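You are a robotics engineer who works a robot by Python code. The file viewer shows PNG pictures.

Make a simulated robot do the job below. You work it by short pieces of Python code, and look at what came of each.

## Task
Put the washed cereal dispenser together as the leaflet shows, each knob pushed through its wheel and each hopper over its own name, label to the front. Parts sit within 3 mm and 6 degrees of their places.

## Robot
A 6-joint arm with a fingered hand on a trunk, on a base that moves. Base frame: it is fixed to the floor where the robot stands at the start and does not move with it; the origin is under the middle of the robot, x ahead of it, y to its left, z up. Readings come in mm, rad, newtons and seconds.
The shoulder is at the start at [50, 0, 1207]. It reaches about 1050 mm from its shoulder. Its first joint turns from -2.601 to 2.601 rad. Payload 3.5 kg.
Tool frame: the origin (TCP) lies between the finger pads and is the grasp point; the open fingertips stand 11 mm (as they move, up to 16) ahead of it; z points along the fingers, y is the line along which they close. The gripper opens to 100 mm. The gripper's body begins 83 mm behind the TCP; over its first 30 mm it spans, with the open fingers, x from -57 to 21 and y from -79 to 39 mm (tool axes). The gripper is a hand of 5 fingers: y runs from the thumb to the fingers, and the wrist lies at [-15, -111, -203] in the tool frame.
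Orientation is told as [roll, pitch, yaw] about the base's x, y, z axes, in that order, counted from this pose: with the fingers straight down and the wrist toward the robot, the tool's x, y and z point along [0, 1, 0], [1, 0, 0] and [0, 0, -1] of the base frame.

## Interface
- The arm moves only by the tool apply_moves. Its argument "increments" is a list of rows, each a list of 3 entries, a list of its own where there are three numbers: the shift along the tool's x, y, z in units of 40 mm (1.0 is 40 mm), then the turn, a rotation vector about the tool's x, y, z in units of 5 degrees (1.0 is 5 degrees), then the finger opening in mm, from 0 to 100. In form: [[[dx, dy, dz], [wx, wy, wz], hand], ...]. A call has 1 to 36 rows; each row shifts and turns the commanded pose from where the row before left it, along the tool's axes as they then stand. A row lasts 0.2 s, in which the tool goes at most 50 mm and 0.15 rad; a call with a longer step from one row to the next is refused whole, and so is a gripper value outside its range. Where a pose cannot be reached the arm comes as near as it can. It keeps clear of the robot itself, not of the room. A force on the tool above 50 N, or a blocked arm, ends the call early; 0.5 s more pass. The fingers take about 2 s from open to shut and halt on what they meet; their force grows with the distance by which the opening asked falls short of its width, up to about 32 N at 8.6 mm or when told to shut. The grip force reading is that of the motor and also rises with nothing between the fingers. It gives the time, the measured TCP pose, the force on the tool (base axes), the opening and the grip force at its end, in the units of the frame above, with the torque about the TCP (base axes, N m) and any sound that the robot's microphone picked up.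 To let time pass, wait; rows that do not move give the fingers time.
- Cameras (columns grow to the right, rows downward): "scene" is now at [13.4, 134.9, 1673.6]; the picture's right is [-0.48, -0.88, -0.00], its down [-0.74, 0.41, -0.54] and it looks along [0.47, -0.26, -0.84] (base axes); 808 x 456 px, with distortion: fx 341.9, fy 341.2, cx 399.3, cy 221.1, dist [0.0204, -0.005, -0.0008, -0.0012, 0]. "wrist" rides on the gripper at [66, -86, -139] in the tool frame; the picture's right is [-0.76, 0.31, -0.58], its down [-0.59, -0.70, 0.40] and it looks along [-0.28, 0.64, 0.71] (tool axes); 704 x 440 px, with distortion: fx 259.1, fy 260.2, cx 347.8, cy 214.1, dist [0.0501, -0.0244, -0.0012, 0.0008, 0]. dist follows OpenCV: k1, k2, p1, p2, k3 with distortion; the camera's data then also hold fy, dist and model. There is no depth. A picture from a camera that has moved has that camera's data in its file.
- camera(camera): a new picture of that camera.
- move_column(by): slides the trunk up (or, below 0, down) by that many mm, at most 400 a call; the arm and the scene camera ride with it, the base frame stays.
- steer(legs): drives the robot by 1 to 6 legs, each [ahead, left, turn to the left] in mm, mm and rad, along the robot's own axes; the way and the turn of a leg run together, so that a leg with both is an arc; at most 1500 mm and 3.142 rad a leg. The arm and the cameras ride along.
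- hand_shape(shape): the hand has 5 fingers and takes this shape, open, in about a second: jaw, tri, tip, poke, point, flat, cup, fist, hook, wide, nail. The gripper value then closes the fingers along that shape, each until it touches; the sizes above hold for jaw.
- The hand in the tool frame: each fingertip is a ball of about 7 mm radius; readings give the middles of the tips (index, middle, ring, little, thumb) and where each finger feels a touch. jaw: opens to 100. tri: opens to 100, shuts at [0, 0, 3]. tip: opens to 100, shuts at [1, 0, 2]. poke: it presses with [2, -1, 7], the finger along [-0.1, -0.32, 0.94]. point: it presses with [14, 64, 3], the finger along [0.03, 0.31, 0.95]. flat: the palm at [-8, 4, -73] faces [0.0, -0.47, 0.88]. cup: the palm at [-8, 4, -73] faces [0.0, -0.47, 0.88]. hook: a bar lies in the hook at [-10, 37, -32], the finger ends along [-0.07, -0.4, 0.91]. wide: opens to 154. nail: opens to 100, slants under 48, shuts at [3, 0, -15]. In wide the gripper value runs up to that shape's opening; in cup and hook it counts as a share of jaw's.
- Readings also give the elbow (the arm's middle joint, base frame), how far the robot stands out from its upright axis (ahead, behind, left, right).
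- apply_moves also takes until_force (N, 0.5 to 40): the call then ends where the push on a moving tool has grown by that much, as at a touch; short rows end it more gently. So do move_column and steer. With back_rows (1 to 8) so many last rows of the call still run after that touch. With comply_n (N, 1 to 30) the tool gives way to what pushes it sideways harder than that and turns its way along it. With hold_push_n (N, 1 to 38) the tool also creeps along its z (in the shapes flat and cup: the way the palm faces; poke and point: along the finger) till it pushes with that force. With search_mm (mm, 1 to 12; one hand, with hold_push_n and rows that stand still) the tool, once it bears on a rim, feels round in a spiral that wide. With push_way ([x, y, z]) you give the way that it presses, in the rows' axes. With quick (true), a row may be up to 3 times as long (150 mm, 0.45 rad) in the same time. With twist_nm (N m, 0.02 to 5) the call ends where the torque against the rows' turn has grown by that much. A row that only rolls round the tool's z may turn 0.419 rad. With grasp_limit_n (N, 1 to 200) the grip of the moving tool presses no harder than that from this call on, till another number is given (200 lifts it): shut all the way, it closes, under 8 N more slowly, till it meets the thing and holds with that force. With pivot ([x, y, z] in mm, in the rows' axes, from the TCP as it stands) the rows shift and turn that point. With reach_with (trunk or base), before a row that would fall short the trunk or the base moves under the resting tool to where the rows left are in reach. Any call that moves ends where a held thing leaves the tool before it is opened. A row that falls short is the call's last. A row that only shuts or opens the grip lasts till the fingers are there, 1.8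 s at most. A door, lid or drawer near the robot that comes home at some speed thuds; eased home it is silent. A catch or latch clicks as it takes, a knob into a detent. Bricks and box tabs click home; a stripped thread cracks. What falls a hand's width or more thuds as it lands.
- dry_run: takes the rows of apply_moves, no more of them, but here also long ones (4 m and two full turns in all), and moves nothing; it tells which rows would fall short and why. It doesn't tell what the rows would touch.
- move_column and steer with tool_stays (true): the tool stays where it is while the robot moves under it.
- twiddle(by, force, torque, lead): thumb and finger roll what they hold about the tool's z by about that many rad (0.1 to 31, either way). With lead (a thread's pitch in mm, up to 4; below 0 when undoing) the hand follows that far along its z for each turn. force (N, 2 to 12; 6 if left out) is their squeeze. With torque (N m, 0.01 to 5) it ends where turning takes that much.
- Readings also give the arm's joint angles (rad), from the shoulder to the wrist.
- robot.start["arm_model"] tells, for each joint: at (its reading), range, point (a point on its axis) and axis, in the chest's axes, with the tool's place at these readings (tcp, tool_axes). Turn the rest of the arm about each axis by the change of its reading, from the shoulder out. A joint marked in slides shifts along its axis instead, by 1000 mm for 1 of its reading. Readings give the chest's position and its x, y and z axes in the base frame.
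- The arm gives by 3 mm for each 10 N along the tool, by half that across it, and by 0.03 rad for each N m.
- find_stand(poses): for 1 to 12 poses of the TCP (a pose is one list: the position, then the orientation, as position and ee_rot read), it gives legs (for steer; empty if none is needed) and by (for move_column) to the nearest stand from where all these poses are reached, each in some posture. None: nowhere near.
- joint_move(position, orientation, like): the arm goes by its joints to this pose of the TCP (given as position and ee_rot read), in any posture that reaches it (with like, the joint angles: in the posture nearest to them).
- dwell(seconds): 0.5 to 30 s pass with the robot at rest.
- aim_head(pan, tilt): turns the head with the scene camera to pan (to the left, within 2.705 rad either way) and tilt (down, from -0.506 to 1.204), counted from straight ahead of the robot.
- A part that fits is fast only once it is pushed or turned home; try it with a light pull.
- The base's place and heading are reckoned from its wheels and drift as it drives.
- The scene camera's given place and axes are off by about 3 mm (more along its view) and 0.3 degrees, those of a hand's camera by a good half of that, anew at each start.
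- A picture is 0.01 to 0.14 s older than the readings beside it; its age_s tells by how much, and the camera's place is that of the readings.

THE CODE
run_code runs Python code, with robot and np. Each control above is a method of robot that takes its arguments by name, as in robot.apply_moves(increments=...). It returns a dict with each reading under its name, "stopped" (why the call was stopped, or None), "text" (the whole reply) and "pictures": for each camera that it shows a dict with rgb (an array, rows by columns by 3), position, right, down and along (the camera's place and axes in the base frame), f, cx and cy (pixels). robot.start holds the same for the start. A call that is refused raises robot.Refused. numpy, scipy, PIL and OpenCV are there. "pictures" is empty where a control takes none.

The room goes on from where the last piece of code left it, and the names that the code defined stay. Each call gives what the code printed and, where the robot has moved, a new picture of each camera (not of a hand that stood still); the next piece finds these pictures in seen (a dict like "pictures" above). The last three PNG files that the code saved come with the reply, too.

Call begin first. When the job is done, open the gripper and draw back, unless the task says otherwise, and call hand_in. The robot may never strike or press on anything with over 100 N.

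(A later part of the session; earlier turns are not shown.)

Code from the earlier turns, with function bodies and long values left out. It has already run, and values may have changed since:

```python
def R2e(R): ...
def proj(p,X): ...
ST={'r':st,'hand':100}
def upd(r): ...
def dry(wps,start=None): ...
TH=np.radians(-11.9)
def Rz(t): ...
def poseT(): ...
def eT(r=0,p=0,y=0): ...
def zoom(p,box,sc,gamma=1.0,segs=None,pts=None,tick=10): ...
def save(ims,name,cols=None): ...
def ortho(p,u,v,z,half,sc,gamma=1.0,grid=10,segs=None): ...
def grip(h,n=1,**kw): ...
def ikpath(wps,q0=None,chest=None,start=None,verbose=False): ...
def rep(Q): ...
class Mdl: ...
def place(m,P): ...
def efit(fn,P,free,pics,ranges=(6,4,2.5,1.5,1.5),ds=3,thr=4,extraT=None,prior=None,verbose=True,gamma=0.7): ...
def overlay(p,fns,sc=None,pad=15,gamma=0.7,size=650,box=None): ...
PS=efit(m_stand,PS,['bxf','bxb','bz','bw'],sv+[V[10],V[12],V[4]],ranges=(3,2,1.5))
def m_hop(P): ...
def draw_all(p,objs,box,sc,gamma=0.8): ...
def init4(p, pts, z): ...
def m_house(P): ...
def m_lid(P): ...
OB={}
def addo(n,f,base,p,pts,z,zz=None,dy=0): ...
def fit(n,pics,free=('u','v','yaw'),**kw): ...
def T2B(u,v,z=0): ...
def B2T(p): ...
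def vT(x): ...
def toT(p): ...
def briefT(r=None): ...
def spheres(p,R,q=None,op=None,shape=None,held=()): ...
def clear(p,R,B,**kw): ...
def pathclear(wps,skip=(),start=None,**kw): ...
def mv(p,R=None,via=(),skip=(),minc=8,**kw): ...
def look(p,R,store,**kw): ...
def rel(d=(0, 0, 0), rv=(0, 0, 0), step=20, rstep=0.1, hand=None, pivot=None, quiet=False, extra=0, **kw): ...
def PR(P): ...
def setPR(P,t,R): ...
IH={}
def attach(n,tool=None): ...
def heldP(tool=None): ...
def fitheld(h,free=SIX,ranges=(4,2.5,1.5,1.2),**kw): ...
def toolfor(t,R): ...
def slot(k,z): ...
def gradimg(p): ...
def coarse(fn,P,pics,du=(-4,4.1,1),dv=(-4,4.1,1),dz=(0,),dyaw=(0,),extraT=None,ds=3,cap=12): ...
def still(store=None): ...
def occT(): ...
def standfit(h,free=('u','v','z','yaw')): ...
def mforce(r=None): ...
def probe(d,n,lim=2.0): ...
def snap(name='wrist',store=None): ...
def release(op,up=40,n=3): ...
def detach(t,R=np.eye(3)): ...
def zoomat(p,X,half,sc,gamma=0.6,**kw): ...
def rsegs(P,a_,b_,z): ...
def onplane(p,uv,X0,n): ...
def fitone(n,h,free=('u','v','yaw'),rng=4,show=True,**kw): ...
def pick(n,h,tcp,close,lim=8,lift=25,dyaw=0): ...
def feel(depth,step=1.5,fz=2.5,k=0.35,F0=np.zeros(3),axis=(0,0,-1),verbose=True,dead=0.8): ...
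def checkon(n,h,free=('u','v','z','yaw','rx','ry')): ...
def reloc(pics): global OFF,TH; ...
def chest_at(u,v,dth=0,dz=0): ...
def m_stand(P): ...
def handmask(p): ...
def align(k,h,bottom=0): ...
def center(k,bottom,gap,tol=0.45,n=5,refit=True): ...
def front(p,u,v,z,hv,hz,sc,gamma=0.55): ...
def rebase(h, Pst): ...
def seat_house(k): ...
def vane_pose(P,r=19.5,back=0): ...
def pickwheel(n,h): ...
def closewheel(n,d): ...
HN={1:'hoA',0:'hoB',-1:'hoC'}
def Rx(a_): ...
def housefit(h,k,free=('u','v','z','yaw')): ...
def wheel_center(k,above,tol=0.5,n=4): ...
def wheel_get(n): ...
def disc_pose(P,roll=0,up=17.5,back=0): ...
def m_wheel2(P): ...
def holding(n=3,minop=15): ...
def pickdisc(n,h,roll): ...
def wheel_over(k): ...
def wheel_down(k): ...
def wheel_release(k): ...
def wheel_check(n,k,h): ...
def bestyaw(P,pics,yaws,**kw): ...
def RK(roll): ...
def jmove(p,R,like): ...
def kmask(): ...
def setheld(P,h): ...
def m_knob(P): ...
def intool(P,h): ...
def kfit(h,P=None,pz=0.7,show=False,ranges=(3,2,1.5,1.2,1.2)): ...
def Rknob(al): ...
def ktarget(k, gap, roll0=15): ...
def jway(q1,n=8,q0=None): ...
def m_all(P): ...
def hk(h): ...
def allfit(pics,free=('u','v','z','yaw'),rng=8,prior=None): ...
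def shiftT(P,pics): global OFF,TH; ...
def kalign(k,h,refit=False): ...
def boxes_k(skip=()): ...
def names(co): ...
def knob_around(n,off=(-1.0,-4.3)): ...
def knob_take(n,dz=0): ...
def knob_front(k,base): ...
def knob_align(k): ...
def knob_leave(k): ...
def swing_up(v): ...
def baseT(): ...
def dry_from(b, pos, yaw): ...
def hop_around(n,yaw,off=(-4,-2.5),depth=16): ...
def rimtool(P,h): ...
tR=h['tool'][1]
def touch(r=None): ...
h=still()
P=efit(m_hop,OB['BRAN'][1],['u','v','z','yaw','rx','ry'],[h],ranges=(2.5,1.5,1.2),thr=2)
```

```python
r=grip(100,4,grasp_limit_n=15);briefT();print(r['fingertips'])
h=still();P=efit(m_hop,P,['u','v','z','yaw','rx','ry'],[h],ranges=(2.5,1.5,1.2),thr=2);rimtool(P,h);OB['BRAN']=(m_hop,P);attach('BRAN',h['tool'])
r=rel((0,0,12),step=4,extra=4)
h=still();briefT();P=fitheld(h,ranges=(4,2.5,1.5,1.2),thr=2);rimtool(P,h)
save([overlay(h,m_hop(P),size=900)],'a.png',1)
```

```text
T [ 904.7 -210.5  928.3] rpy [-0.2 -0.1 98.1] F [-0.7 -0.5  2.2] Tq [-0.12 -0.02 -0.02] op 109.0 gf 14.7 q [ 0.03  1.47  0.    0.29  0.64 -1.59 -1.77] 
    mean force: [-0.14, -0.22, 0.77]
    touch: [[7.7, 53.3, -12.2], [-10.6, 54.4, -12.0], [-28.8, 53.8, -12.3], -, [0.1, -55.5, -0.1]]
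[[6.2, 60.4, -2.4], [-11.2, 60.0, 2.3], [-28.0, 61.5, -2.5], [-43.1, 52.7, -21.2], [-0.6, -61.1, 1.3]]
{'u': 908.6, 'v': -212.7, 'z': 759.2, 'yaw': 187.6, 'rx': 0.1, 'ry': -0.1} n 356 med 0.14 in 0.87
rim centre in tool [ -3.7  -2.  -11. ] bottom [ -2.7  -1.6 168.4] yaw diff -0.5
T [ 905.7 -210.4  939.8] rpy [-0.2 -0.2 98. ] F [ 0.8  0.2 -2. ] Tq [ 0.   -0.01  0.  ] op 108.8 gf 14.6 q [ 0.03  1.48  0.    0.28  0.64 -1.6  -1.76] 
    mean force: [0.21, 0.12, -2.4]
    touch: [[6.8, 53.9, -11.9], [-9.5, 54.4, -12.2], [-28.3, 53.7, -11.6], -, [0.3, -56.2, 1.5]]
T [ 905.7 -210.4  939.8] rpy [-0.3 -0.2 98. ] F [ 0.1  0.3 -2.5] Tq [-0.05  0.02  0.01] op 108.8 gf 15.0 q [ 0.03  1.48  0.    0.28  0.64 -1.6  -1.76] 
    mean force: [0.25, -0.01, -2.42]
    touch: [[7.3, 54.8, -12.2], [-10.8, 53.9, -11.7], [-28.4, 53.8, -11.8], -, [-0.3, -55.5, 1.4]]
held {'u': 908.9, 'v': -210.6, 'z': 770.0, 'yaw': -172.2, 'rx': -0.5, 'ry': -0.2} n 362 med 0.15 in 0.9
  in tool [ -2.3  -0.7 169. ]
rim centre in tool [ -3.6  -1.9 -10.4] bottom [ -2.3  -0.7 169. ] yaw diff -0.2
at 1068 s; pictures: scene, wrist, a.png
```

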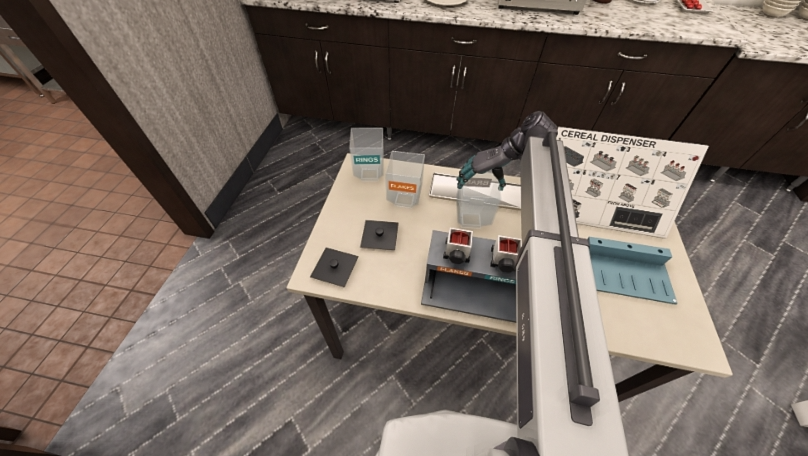

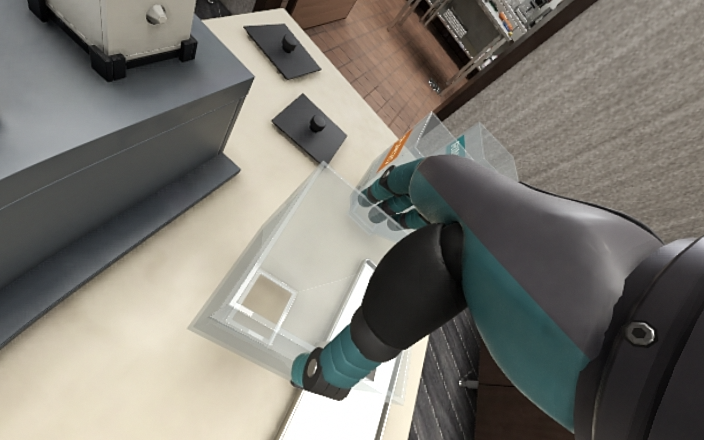

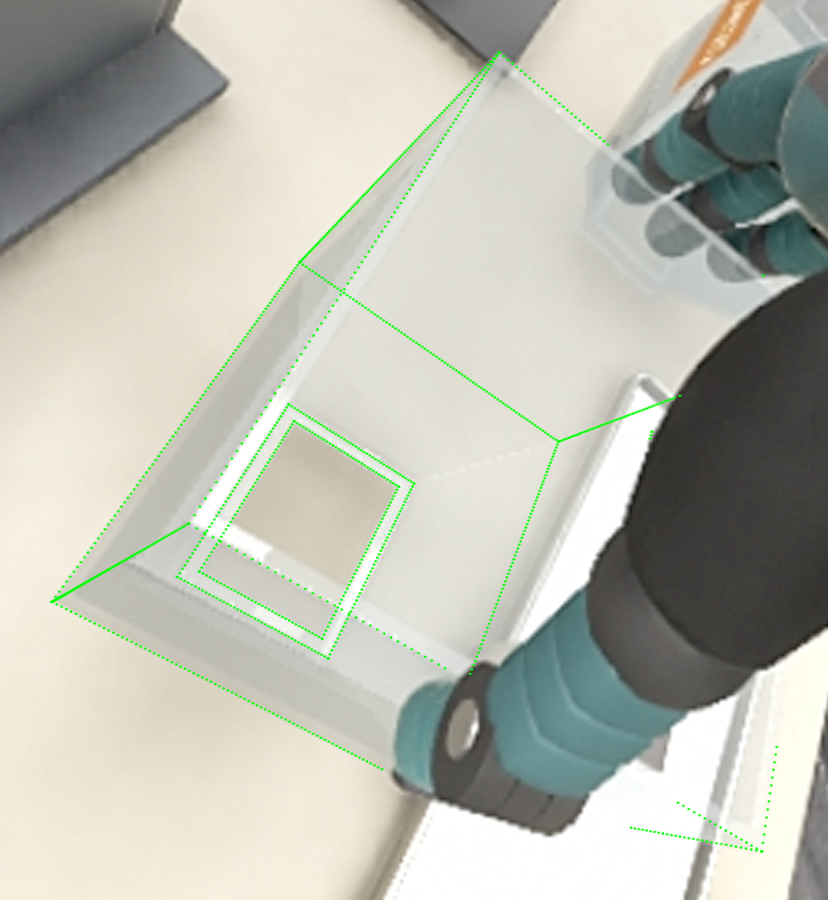

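```python
upd(robot.dwell(seconds=6));h=snap();P=fitheld(h,ranges=(2.5,1.5,1.2),thr=2);rimtool(P,h);print(touch())
def hopspheres():
    L=[]
    for z,a_,r_ in ((170,46,9),(140,46,9),(110,46,9),(85,46,9),(62,46,9),(35,34,9),(9,22,9)):
        for sx in (-1,0,1):
            for sy in (-1,0,1):
                if sx or sy: L.append((tuple(IH['t']+IH['R']@np.array([sx*a_,sy*(a_+(3 if z<20 else 0)),z])),r_+(2 if sx and sy else 0)))
    return L
ST['held']=hopspheres()
pA,RA=poseT();pB=np.array([900,-215,955.])
mv(pB,RA,step=10,quiet=True,minc=3);holding()
for yaw in (60,20,-20,-60,-90):
    mv(pB,eT(0,0,yaw),rstep=0.06,quiet=True);holding(3,100)
briefT();h=still();P=fitheld(h,ranges=(4,2.5,1.5,1.2),thr=2);rimtool(P,h)
save([overlay(h,m_hop(P),size=800)],'a.png',1)
```

```text
held {'u': 909.5, 'v': -210.3, 'z': 770.3, 'yaw': -172.5, 'rx': -0.4, 'ry': 0.0} n 360 med 0.15 in 0.92
  in tool [ -2.9  -0.4 168.6]
rim centre in tool [ -3.5  -1.5 -10.8] bottom [ -2.9  -0.4 168.6] yaw diff -0.6
touch: [[6.6, 55.3, -11.9], [-10.7, 54.3, -12.0], [-28.6, 54.0, -12.0], -, [0.1, -54.7, -0.1]]
T [ 899.5 -215.7  956. ] rpy [ -0.3  -0.1 -90. ] F [ 0.7  0.8 -2.9] Tq [-0.04  0.02 -0.02] op 109.0 gf 14.9 q [-0.26  1.51  0.    0.26 -0.62 -1.68  1.82] 
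    touch: [[6.9, 53.7, -11.9], [-11.7, 53.7, -10.8], [-27.5, 54.1, -11.0], -, [0.5, -56.3, 0.1]]
held {'u': 897.2, 'v': -215.0, 'z': 786.4, 'yaw': -0.4, 'rx': -0.4, 'ry': -0.7} n 379 med 0.13 in 0.94
  in tool [ -0.1  -1.2 169.1]
rim centre in tool [ -3.9  -2.2 -10.2] bottom [ -0.1  -1.2 169.1] yaw diff -0.5
at 1089 s; pictures: scene, wrist, a.png
```

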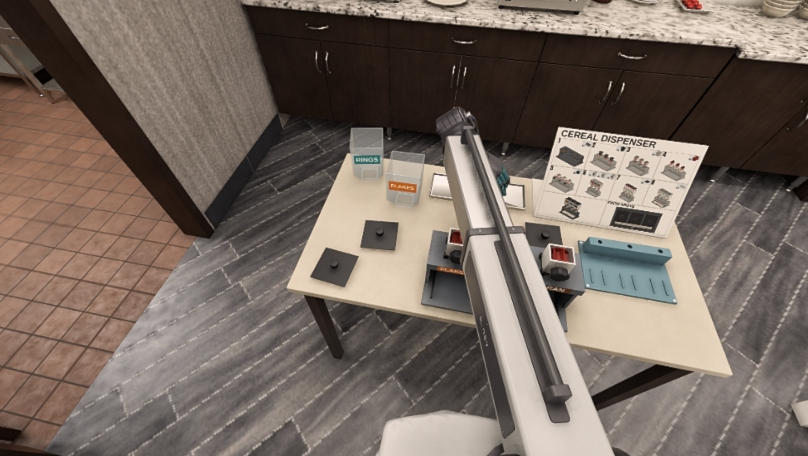

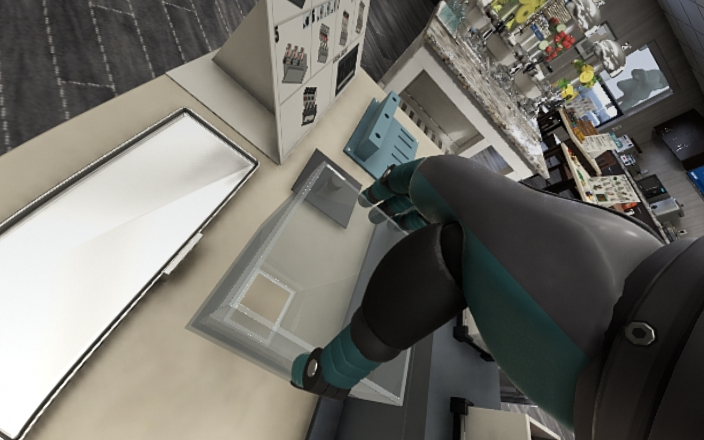

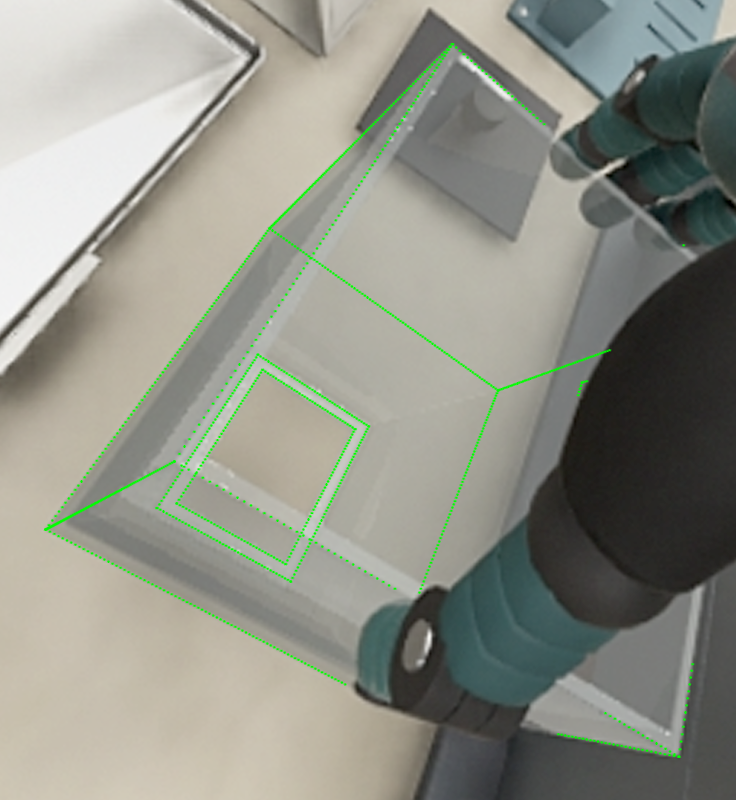

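```python
ST['held']=hopspheres()
tp,tR=toolfor((686.2,-418.5,964+20),np.eye(3));print(tp,np.degrees(R2e(tR)))
pA,RA=poseT()
W=[(np.array([860,-300,1060.]),RA),(np.array([840,-380,tp[2]+8]),tR),(np.array([740,-418,tp[2]+8]),tR),(tp,tR)]
print(pathclear(W,held=ST['held']),dry([(T2B(*w[0]),Rz(TH)@w[1]) for w in W]));rep(ikpath(W).round(2))
for w in W:
    mv(*w,step=18,rstep=0.05,quiet=True);holding(3,100)
briefT();h=still();P=fitheld(h,ranges=(4,2.5,1.5,1.2),thr=2);rimtool(P,h)
save([overlay(h,[m_hop(P)],size=800),overlay(h,[m_all(PS)],box=np.array([150,200,400,440]),sc=3.4)],'a.png',2)
```

```text
[ 689.86 -420.61 1153.07] [ -1.19   0.31 -89.47]
(18.0, 'hoC', [-23.0, 24.0, 160.0], [690.0, -421.0, 1153.0]) every row is in reach
end [ 0.03  1.86  0.    0.05 -0.66 -1.8   1.35] min [-0.24  1.54  0.    0.05 -0.66 -1.8   1.35] max [ 0.03  1.86  0.    0.24 -0.63 -1.7   1.78] ok True
T [ 688.9 -420.7 1153.5] rpy [ -1.4   0.  -89.7] F [ 0.2 -0.5 -2.6] Tq [ 0.   -0.02  0.02] op 108.2 gf 15.1 q [ 0.02  1.86  0.    0.05 -0.67 -1.8   1.36] 
    touch: [[6.5, 54.5, -11.2], [-11.7, 54.8, 0.1], [-28.3, 52.2, -10.2], -, [0.0, -56.5, -1.1]]
held {'u': 684.2, 'v': -418.3, 'z': 983.6, 'yaw': -0.4, 'rx': 0.2, 'ry': 0.2} n 364 med 0.21 in 0.86
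  in tool [  0.5  -2.5 169.7]
rim centre in tool [-3.8 -2.2 -9.7] bottom [  0.5  -2.5 169.7] yaw diff -0.6
at 1096 s; pictures: scene, wrist, a.png
```

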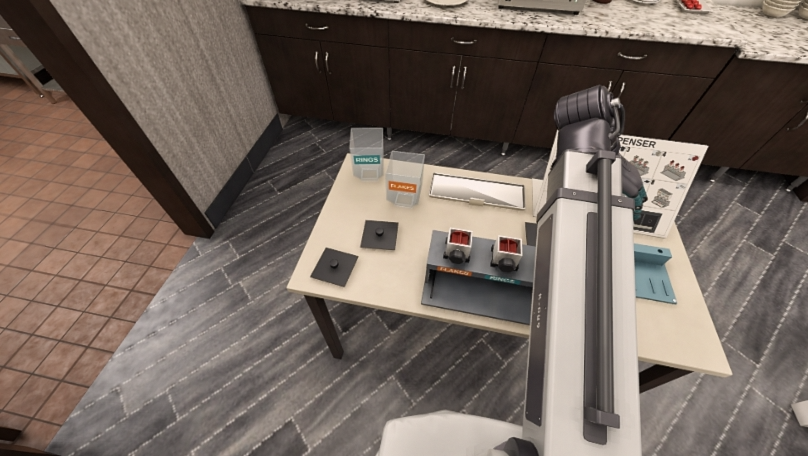

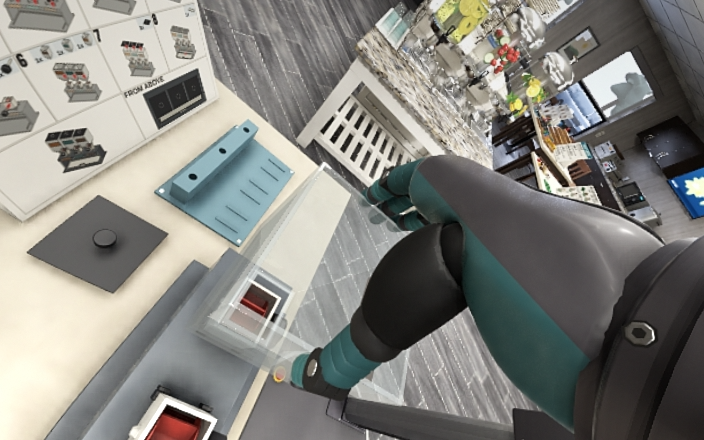

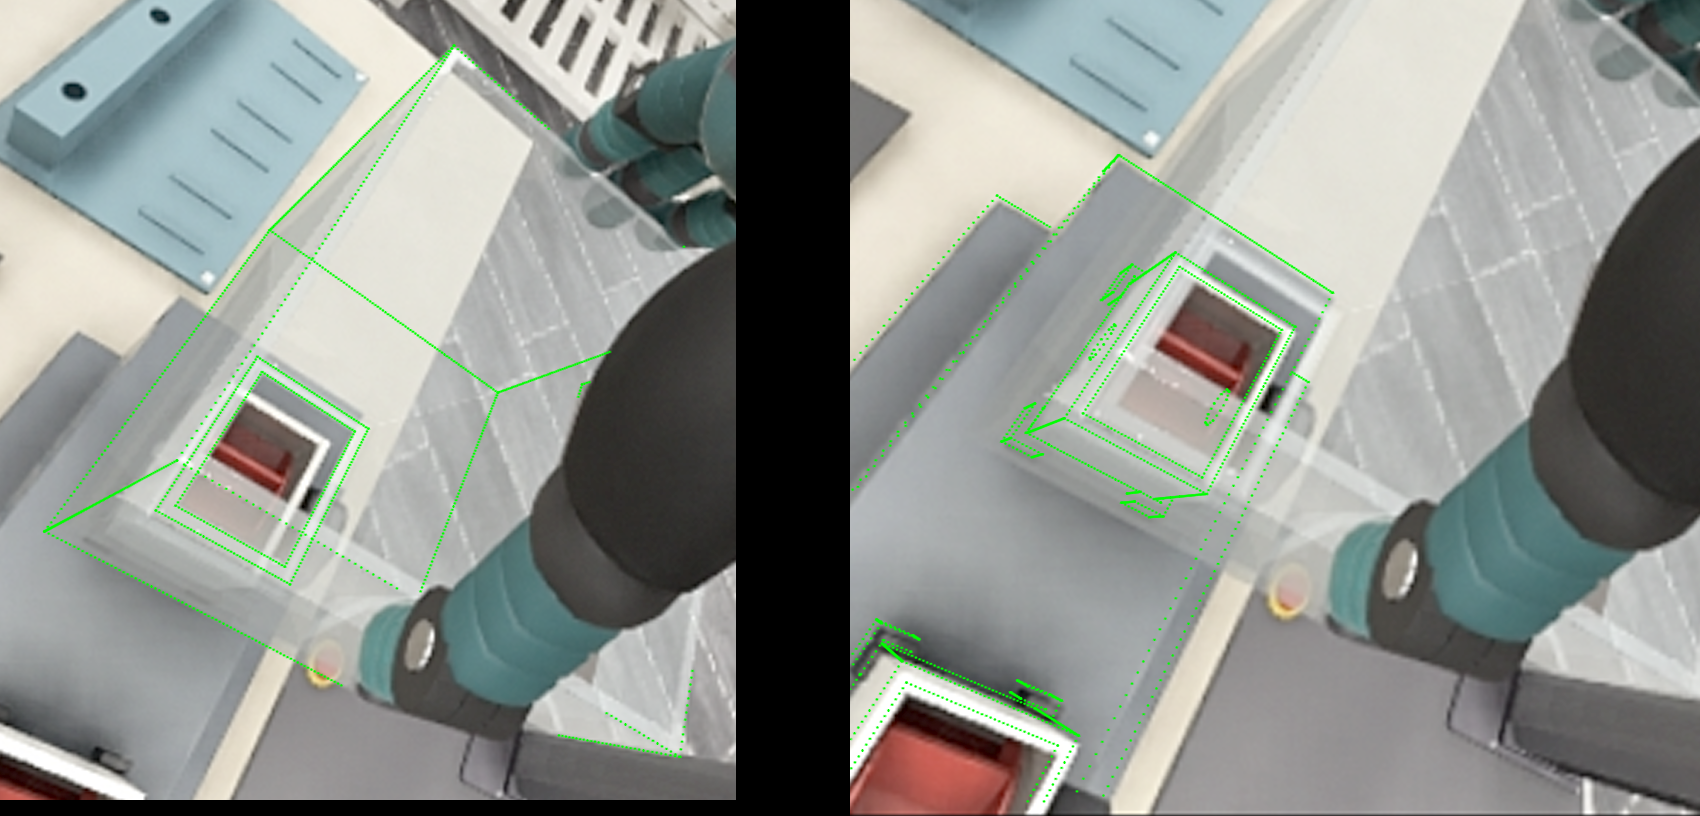

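```python
def m_rim(P):
    m=Mdl();m.loop(m.rect(-26,26,-30,30,0));m.loop(m.rect(-P['ia'],P['ia'],-P['ib'],P['ib'],0));return place(m,P)
def m_neck(P):
    m=Mdl();m.loop(m.rect(-P['na'],P['na'],-P['nb'],P['nb'],P['nz']));m.loop(m.rect(-P['ia'],P['ia'],-P['ib'],P['ib'],P['nz']));return place(m,P)
def halign(k,h,refit=True):
    if refit: Ph=fitheld(h,ranges=(2,1.5,1.2),thr=2)
    else: Ph=heldP(h['tool'])
    rimtool(Ph,h)
    P=coarse(m_all,PS,[h],(-5,5.1,1),(-5,5.1,1));Pa=efit(m_all,P,['u','v','z','yaw'],[h],ranges=(2.5,1.5,1.2),prior={'z':1.0});t,R=PR(Pa);Q=OB[HN[k]][1];Q=setPR(Q,t+R@(PR(Q)[0]-PR(PS)[0]),R)
    Q0=dict(Q);Q=efit(m_rim,Q,['u','v'],[h],ranges=(1.5,1.2),ds=1.5,thr=6)
    print('house vs stand',round(Q['u']-Q0['u'],1),round(Q['v']-Q0['v'],1))
    d=PR(Q)[0]-PR(Ph)[0];dy=(Q['yaw']-Ph['yaw']+180)%360-180
    print('to go',d.round(1),'yaw',round(dy,1),'tilt',round(Ph['rx'],1),round(Ph['ry'],1))
    c=proj(h,PR(Q)[0])[0];box=np.r_[c-55,c+55].astype(int)
    return dict(d=d,dy=dy,P=Ph,Q=Q,im=overlay(h,[m_rim(Q),m_neck(Ph)],box=box,sc=7,gamma=1.0),raw=zoom(h,tuple(box),7,1.3,tick=0))
A=halign(-1,h);save([A['im'],A['raw']],'a.png',2)
```

```text
held {'u': 684.2, 'v': -418.3, 'z': 983.6, 'yaw': -0.4, 'rx': 0.2, 'ry': 0.2} n 364 med 0.21 in 0.86
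  in tool [  0.5  -2.5 169.7]
rim centre in tool [-3.8 -2.2 -9.7] bottom [  0.5  -2.5 169.7] yaw diff -0.6
{'u': 684.6, 'v': -291.8, 'z': 898.8, 'yaw': 0.0} n 559 med 0.29 in 0.8
{'u': 684.9, 'v': -416.8} n 251 med 0.25 in 0.84
house vs stand 0.3 0.0
to go [  0.6   1.5 -19.5] yaw 0.4 tilt 0.2 0.2
at 1096 s; pictures: a.png
```

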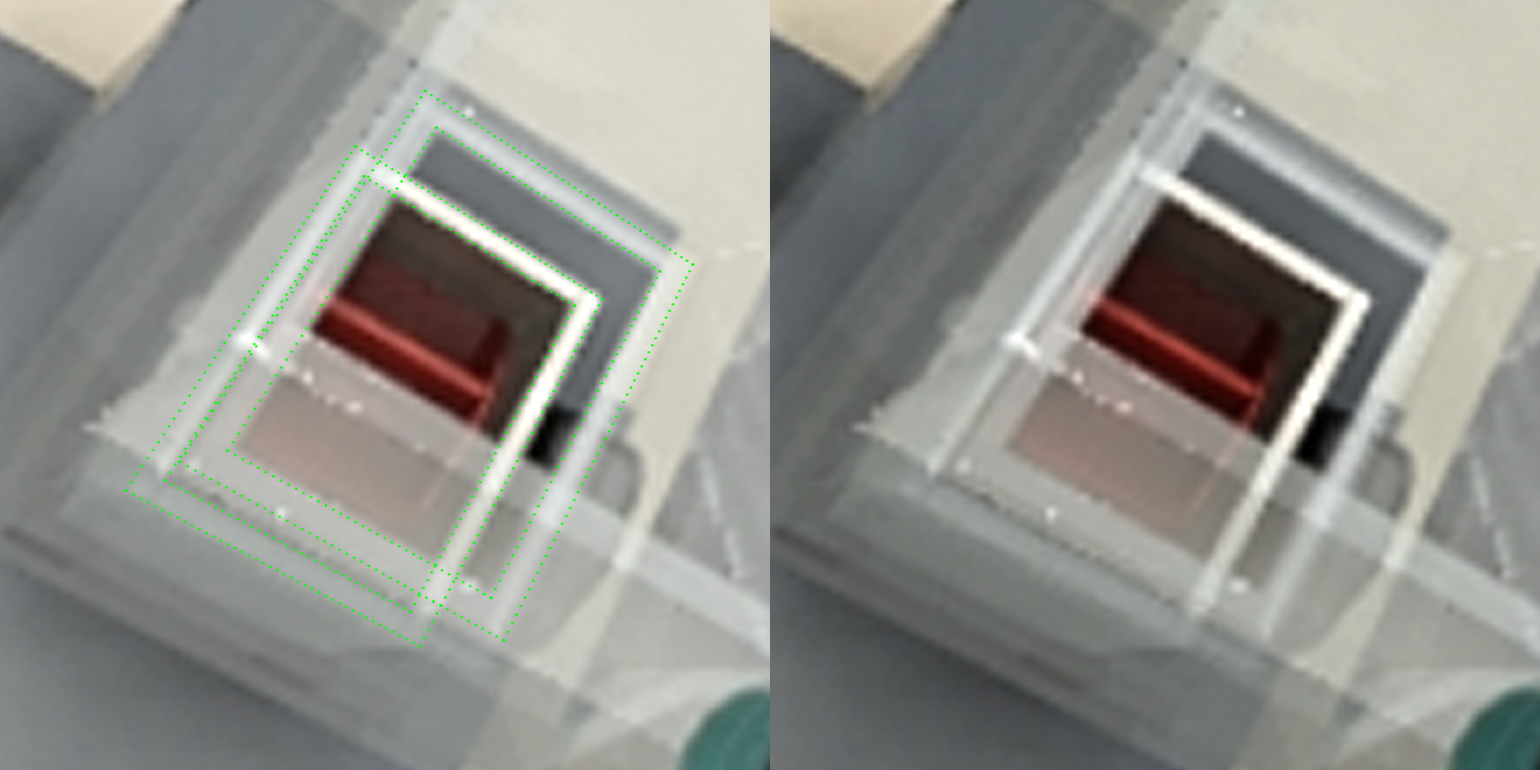

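```python
def hcorr(A,gap):
    d=A['d'].copy();d[2]+=gap;rel(d,(0,0,A['dy'] if abs(A['dy'])>0.3 else 0),step=6,quiet=True,pivot=PR(A['P'])[0] if abs(A['dy'])>0.3 else None)
hcorr(A,4);holding(3,100);h=still();A=halign(-1,h);print(mforce().round(2));save([A['im'],A['raw']],'a.png',2)
```

```text
held {'u': 686.0, 'v': -416.8, 'z': 969.2, 'yaw': 0.1, 'rx': 0.0, 'ry': 0.1} n 363 med 0.21 in 0.86
  in tool [  0.2  -2.5 169.5]
rim centre in tool [-3.8 -2.2 -9.8] bottom [  0.2  -2.5 169.5] yaw diff -0.7
{'u': 685.6, 'v': -292.1, 'z': 898.5, 'yaw': 0.1} n 509 med 0.23 in 0.75
{'u': 685.9, 'v': -417.2} n 247 med 0.18 in 0.85
house vs stand 0.1 -0.0
to go [-0.1 -0.3 -5.4] yaw 0.0 tilt 0.0 0.1
[ 0.18 -0.27 -2.53]
at 1098 s; pictures: scene, wrist, a.png
```

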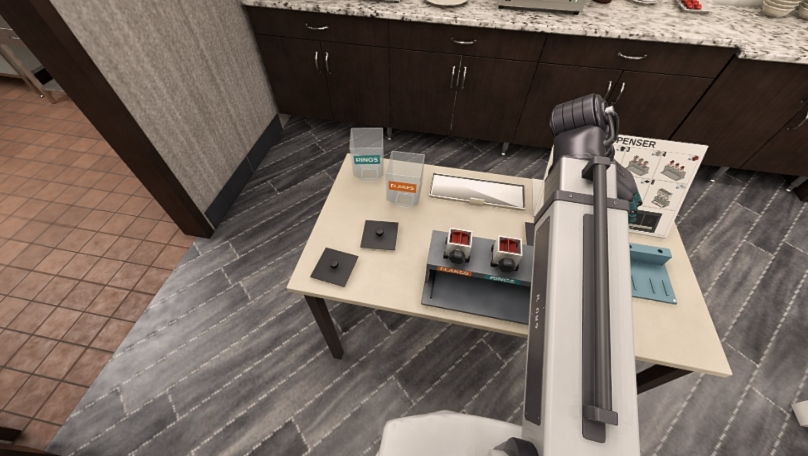

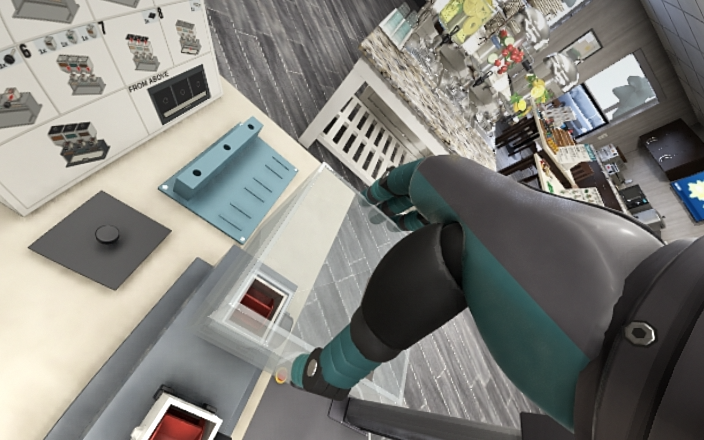

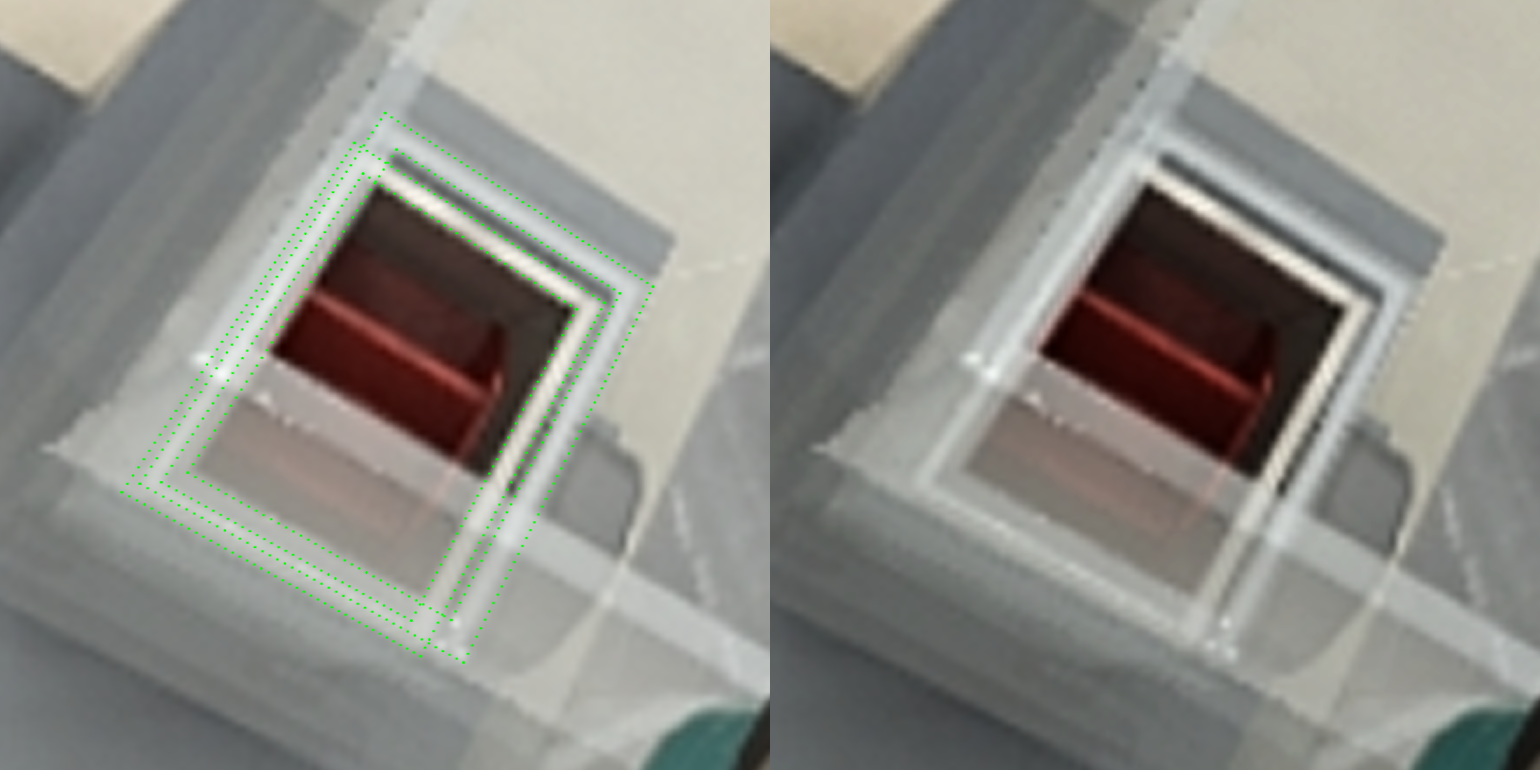

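```python
F0=np.array([0,0,-2.45])
rel((0,-0.2,-2.5),quiet=True)
print(feel(17,step=1.2,fz=2.0,F0=F0,dead=0.7))
h=still();A=halign(-1,h);briefT();save([A['im'],A['raw']],'a.png',2)
```

```text
1.2 [ 689.7 -419.7 1135. ] F [ 0.3 -0.3  0.1] Tq [-0.03 -0.06  0.01] op 108.5 
2.4 [ 689.9 -419.4 1135.2] F [ 0.  -0.1  1.3] Tq [0.01 0.01 0.  ] op 108.6 
3.6 [ 690.  -419.6 1134.9] F [ 0.2 -0.1  3.3] Tq [-0.03  0.04  0.  ] op 107.7 
(3.5999999999999996, False)
held {'u': 685.2, 'v': -415.8, 'z': 965.6, 'yaw': 0.2, 'rx': 0.2, 'ry': 0.4} n 344 med 0.26 in 0.83
  in tool [ -0.3  -3.1 170. ]
rim centre in tool [-3.8 -2.2 -9.4] bottom [ -0.3  -3.1 170. ] yaw diff -0.6
{'u': 685.6, 'v': -291.3, 'z': 900.6, 'yaw': 0.0} n 459 med 0.31 in 0.68
{'u': 685.8, 'v': -416.2} n 132 med 0.23 in 0.75
house vs stand 0.1 0.1
to go [ 0.6 -0.4  0.2] yaw -0.2 tilt 0.2 0.4
T [ 690.  -419.6 1134.7] rpy [ -1.6  -0.3 -89.3] F [ 0.  -0.2 -0.3] Tq [-0.09  0.06 -0.01] op 107.5 gf 15.3 q [ 0.02  1.82  0.    0.04 -0.66 -1.78  1.38] 
    mean force: [-0.06, -0.25, 0.39]
    touch: [[6.4, 53.9, -11.3], [-11.8, 53.8, -1.2], [-28.4, 52.8, -9.8], -, [0.4, -56.4, -0.8]]
at 1102 s; pictures: scene, wrist, a.png
```

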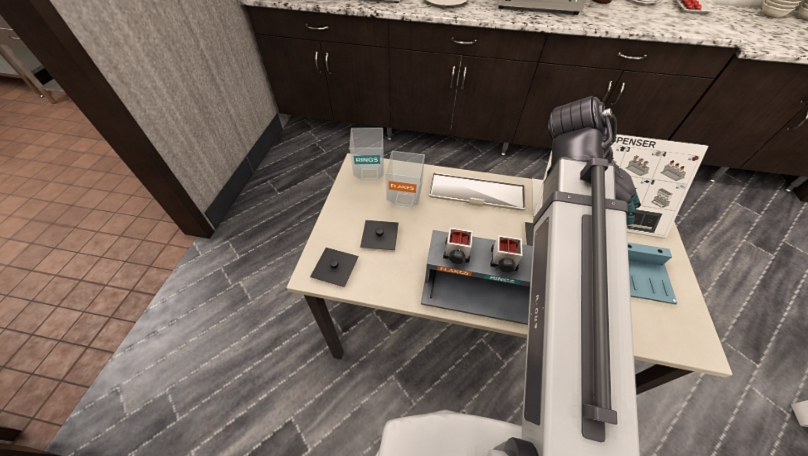

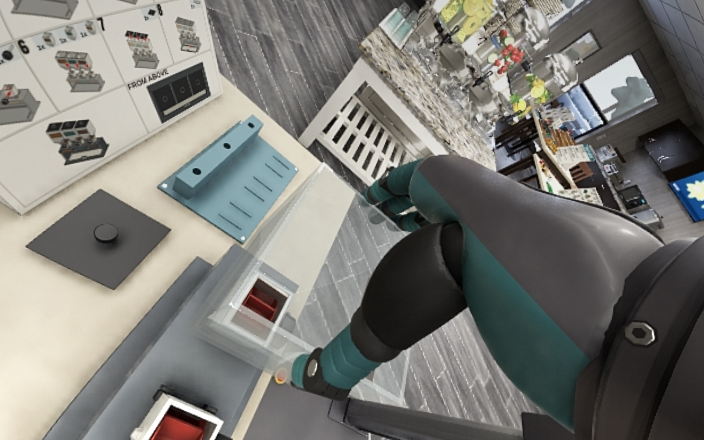

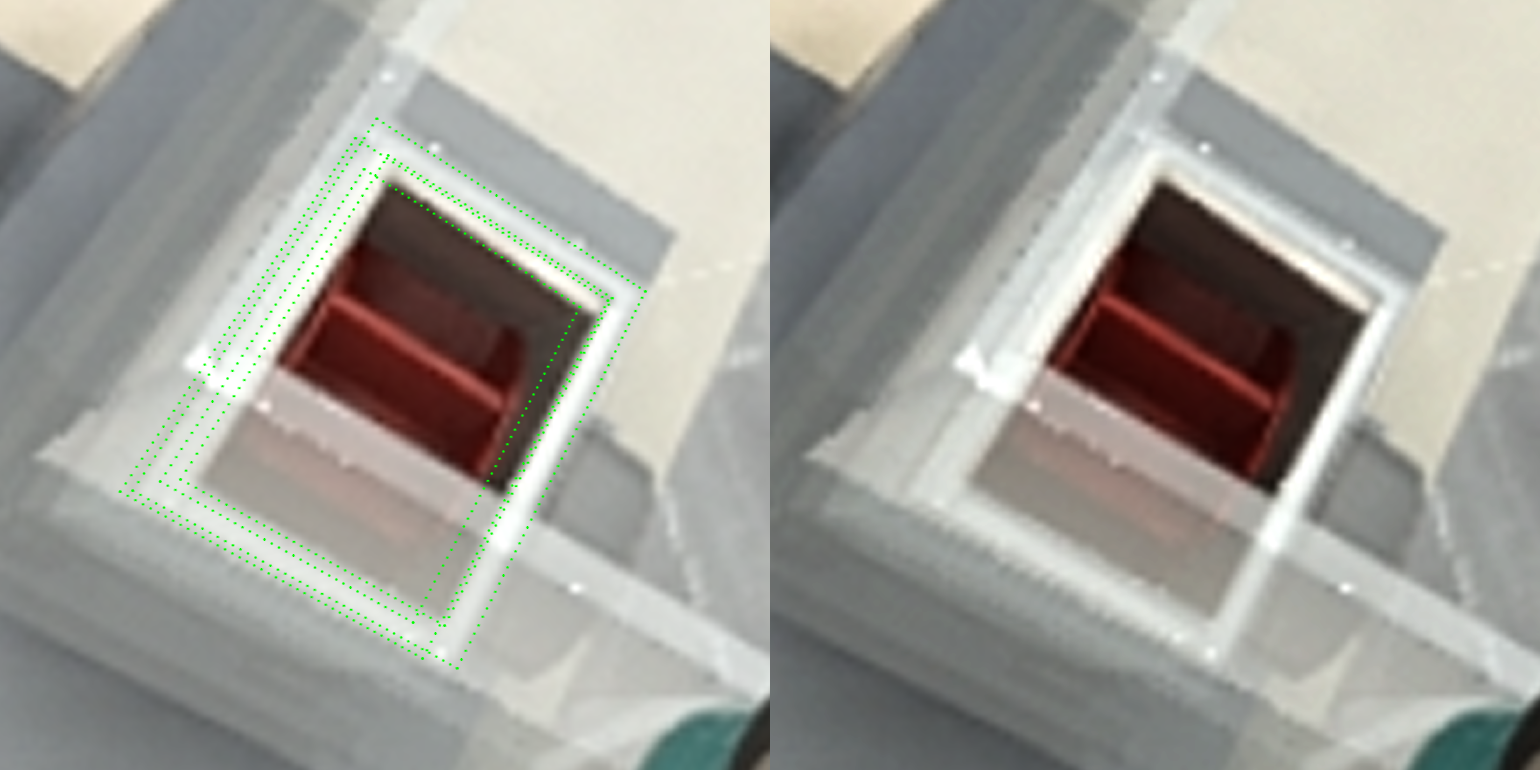

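```python
hT=h;AT=A
rel((0,0,5),step=2);h=still();A=halign(-1,h);briefT()
ims=[]
for hh,AA in ((hT,AT),(h,A)):
    ims.append(ortho(hh,AA['Q']['u']-8,AA['Q']['v'],AA['Q']['z'],(58,50),8,gamma=1.4))
save(ims,'a.png',2)
```

```text
T [ 690.  -418.7 1138.8] rpy [ -1.5   0.1 -89.3] F [ 0.4 -0.  -2. ] Tq [-0.01  0.01  0.02] op 107.5 gf 14.9 q [ 0.02  1.83  0.    0.04 -0.66 -1.78  1.37] 
    touch: [[6.2, 54.2, -10.9], [-11.3, 53.5, -0.8], [-27.9, 52.1, -9.2], -, [-0.3, -56.4, -0.7]]
held {'u': 686.6, 'v': -416.2, 'z': 969.1, 'yaw': 0.3, 'rx': 0.1, 'ry': -0.1} n 360 med 0.21 in 0.85
  in tool [  1.2  -2.6 169.6]
rim centre in tool [-3.7 -2.2 -9.8] bottom [  1.2  -2.6 169.6] yaw diff -0.5
{'u': 686.0, 'v': -292.2, 'z': 899.3, 'yaw': 0.0} n 513 med 0.32 in 0.72
{'u': 685.9, 'v': -417.0} n 246 med 0.24 in 0.8
house vs stand -0.1 0.1
to go [-0.7 -0.8 -4.5] yaw -0.2 tilt 0.1 -0.1
T [ 690.1 -418.6 1138.8] rpy [ -1.4   0.  -89.2] F [ 0.5  0.4 -2.8] Tq [-0.02 -0.01 -0.02] op 107.4 gf 15.4 q [ 0.02  1.83  0.    0.04 -0.66 -1.78  1.37] 
    mean force: [0.47, 0.15, -2.65]
    touch: [[7.0, 53.6, -10.7], [-11.8, 53.5, -1.3], [-26.9, 53.7, -9.0], -, [0.7, -56.0, -0.7]]
at 1104 s; pictures: scene, wrist, a.png
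```

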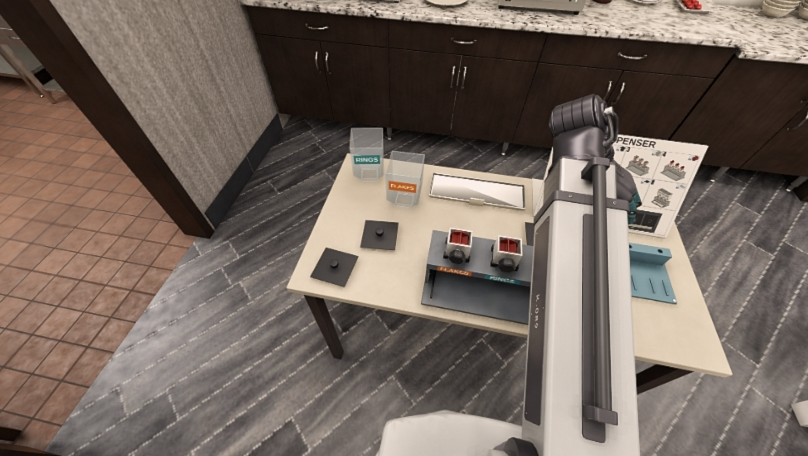

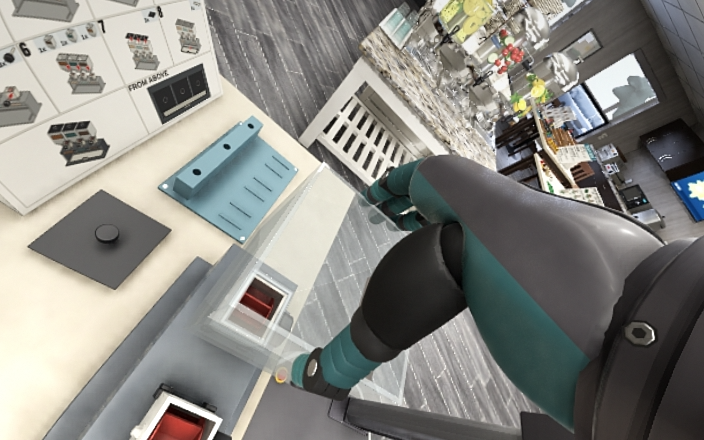

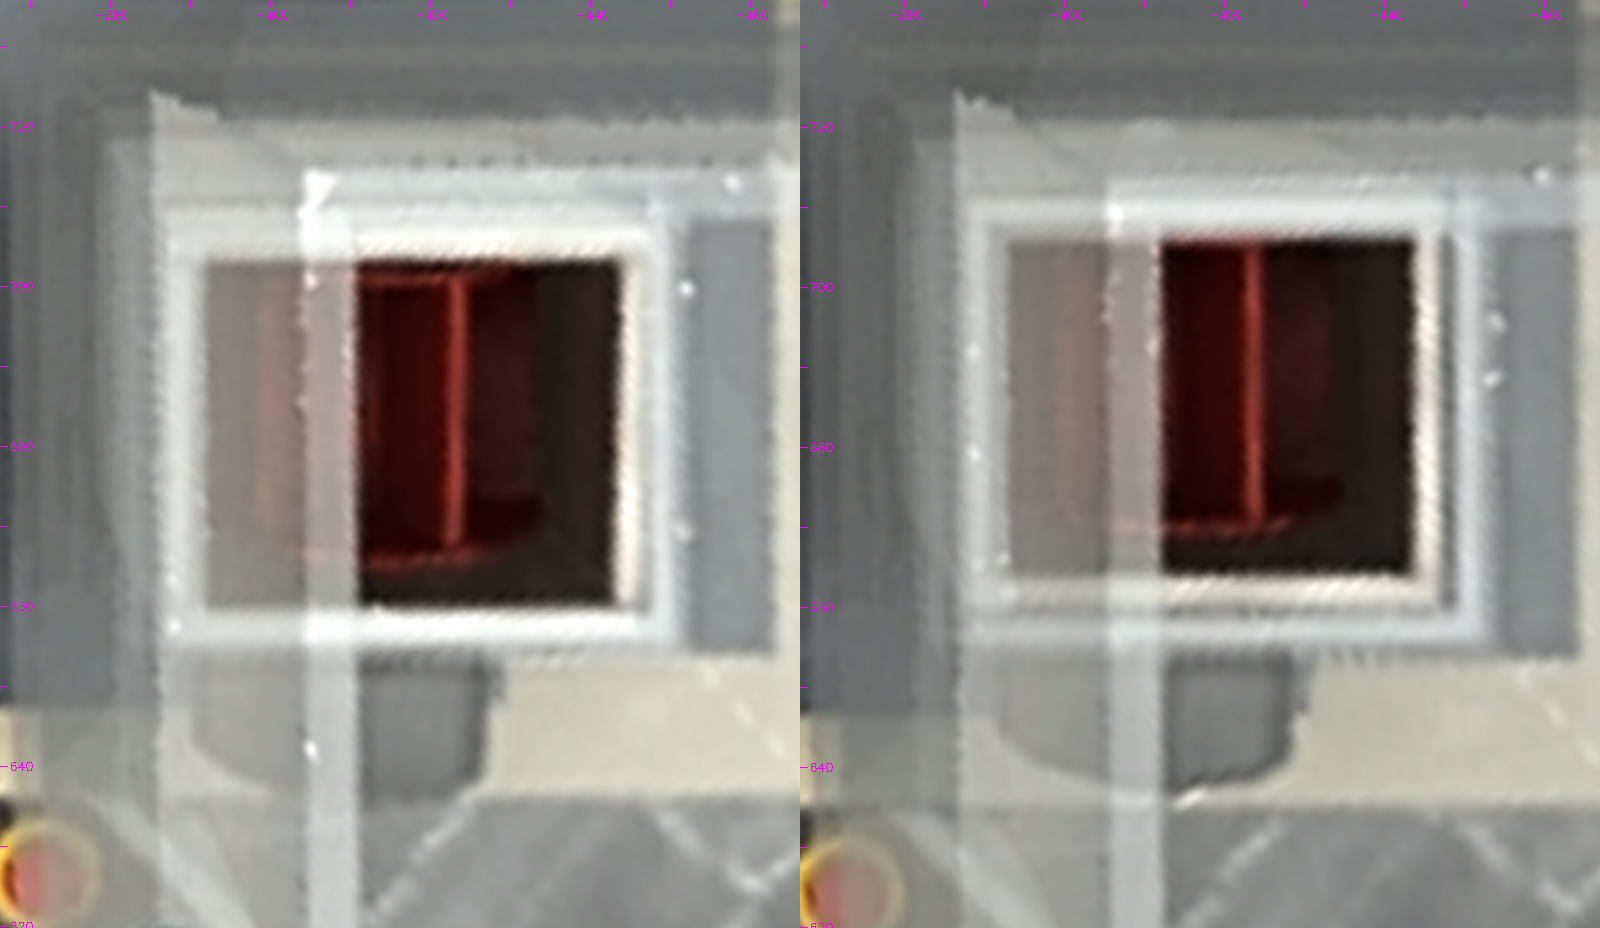

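```python
rel((-1.4,-0.8,-2.0),quiet=True);h=still();A=halign(-1,h);F0=mforce();print(F0.round(2));F0=np.array([0.1,0,-2.5])
A1=A
print(feel(7,step=0.7,fz=0.9,F0=F0,dead=0.7))
h=still();A=halign(-1,h);briefT()
save([ortho(h,A['Q']['u']-8,A['Q']['v'],A['Q']['z'],(58,50),7,gamma=1.4),A['im']],'a.png',2)
```

```text
held {'u': 686.1, 'v': -418.5, 'z': 967.7, 'yaw': 0.0, 'rx': -0.2, 'ry': -0.5} n 370 med 0.24 in 0.81
  in tool [  2.5  -1.6 169.5]
rim centre in tool [-3.8 -1.9 -9.8] bottom [  2.5  -1.6 169.5] yaw diff -0.7
{'u': 685.4, 'v': -292.9, 'z': 900.1, 'yaw': -0.2} n 495 med 0.3 in 0.73
{'u': 685.1, 'v': -417.8} n 228 med 0.33 in 0.71
house vs stand 0.1 0.0
to go [-1.   0.7 -2.3] yaw -0.2 tilt -0.2 -0.5
[-0.01  0.02 -2.49]
0.7 [ 687.7 -419.4 1137.8] F [-0.1  0.1 -0. ] Tq [ 0.01 -0.02  0.01] op 108.8 
1.4 [ 688.2 -419.1 1135.4] F [-0.4  0.5  0.2] Tq [-0.01 -0.01 -0.02] op 108.8 
2.1 [ 687.4 -419.7 1134. ] F [-0.4  0.1  0.1] Tq [ 0.03  0.03 -0.01] op 108.8 
2.8 [ 687.7 -419.8 1133. ] F [-0.1  0.3 -0.2] Tq [ 0.05 -0.03 -0.02] op 108.8 
3.5 [ 688.6 -419.8 1133.9] F [-0.4  0.3 -0.1] Tq [ 0.04  0.03 -0.01] op 108.8 
4.2 [ 689.  -419.8 1132.2] F [-0.1  0.1  0.1] Tq [ 0.04 -0.02 -0.03] op 108.8 
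4.9 [ 689.2 -419.9 1132.2] F [ 0.3  0.2 -0. ] Tq [-0.02 -0.01  0.  ] op 107.5 
5.6 [ 687.9 -420.6 1132.6] F [-0.1  0.1  0. ] Tq [ 0.03 -0.   -0.01] op 108.2 
6.3 [ 687.7 -420.8 1129.8] F [ 0.  -0.  -0.2] Tq [0.01 0.   0.01] op 108.6 
7.0 [ 687.7 -420.7 1129.8] F [-0.4 -0.2  0. ] Tq [0.   0.08 0.03] op 109.1 
(7.0, True)
held {'u': 686.4, 'v': -419.6, 'z': 959.6, 'yaw': 0.2, 'rx': 0.0, 'ry': -0.2} n 357 med 0.22 in 0.82
  in tool [  1.6  -2.  169.8]
rim centre in tool [-3.6 -1.9 -9.5] bottom [  1.6  -2.  169.8] yaw diff -0.6
{'u': 686.4, 'v': -293.2, 'z': 900.1, 'yaw': -0.2} n 487 med 0.39 in 0.69
{'u': 685.9, 'v': -418.7} n 219 med 0.24 in 0.85
house vs stand -0.1 -0.5
to go [-0.4  0.9  5.8] yaw -0.3 tilt 0.0 -0.2
T [ 687.7 -420.7 1129.8] rpy [ -1.5   0.  -89.3] F [ 0.1 -0.4 -2.6] Tq [-0.    0.01 -0.03] op 109.1 gf 15.0 q [ 0.02  1.82  0.    0.04 -0.66 -1.77  1.38] 
    mean force: [-0.3, -0.02, -2.36]
    touch: [[7.1, 53.8, -10.9], [-9.9, 53.9, -0.5], [-27.2, 53.8, -9.7], -, [0.2, -55.8, -1.2]]
at 1117 s; pictures: scene, wrist, a.png
```

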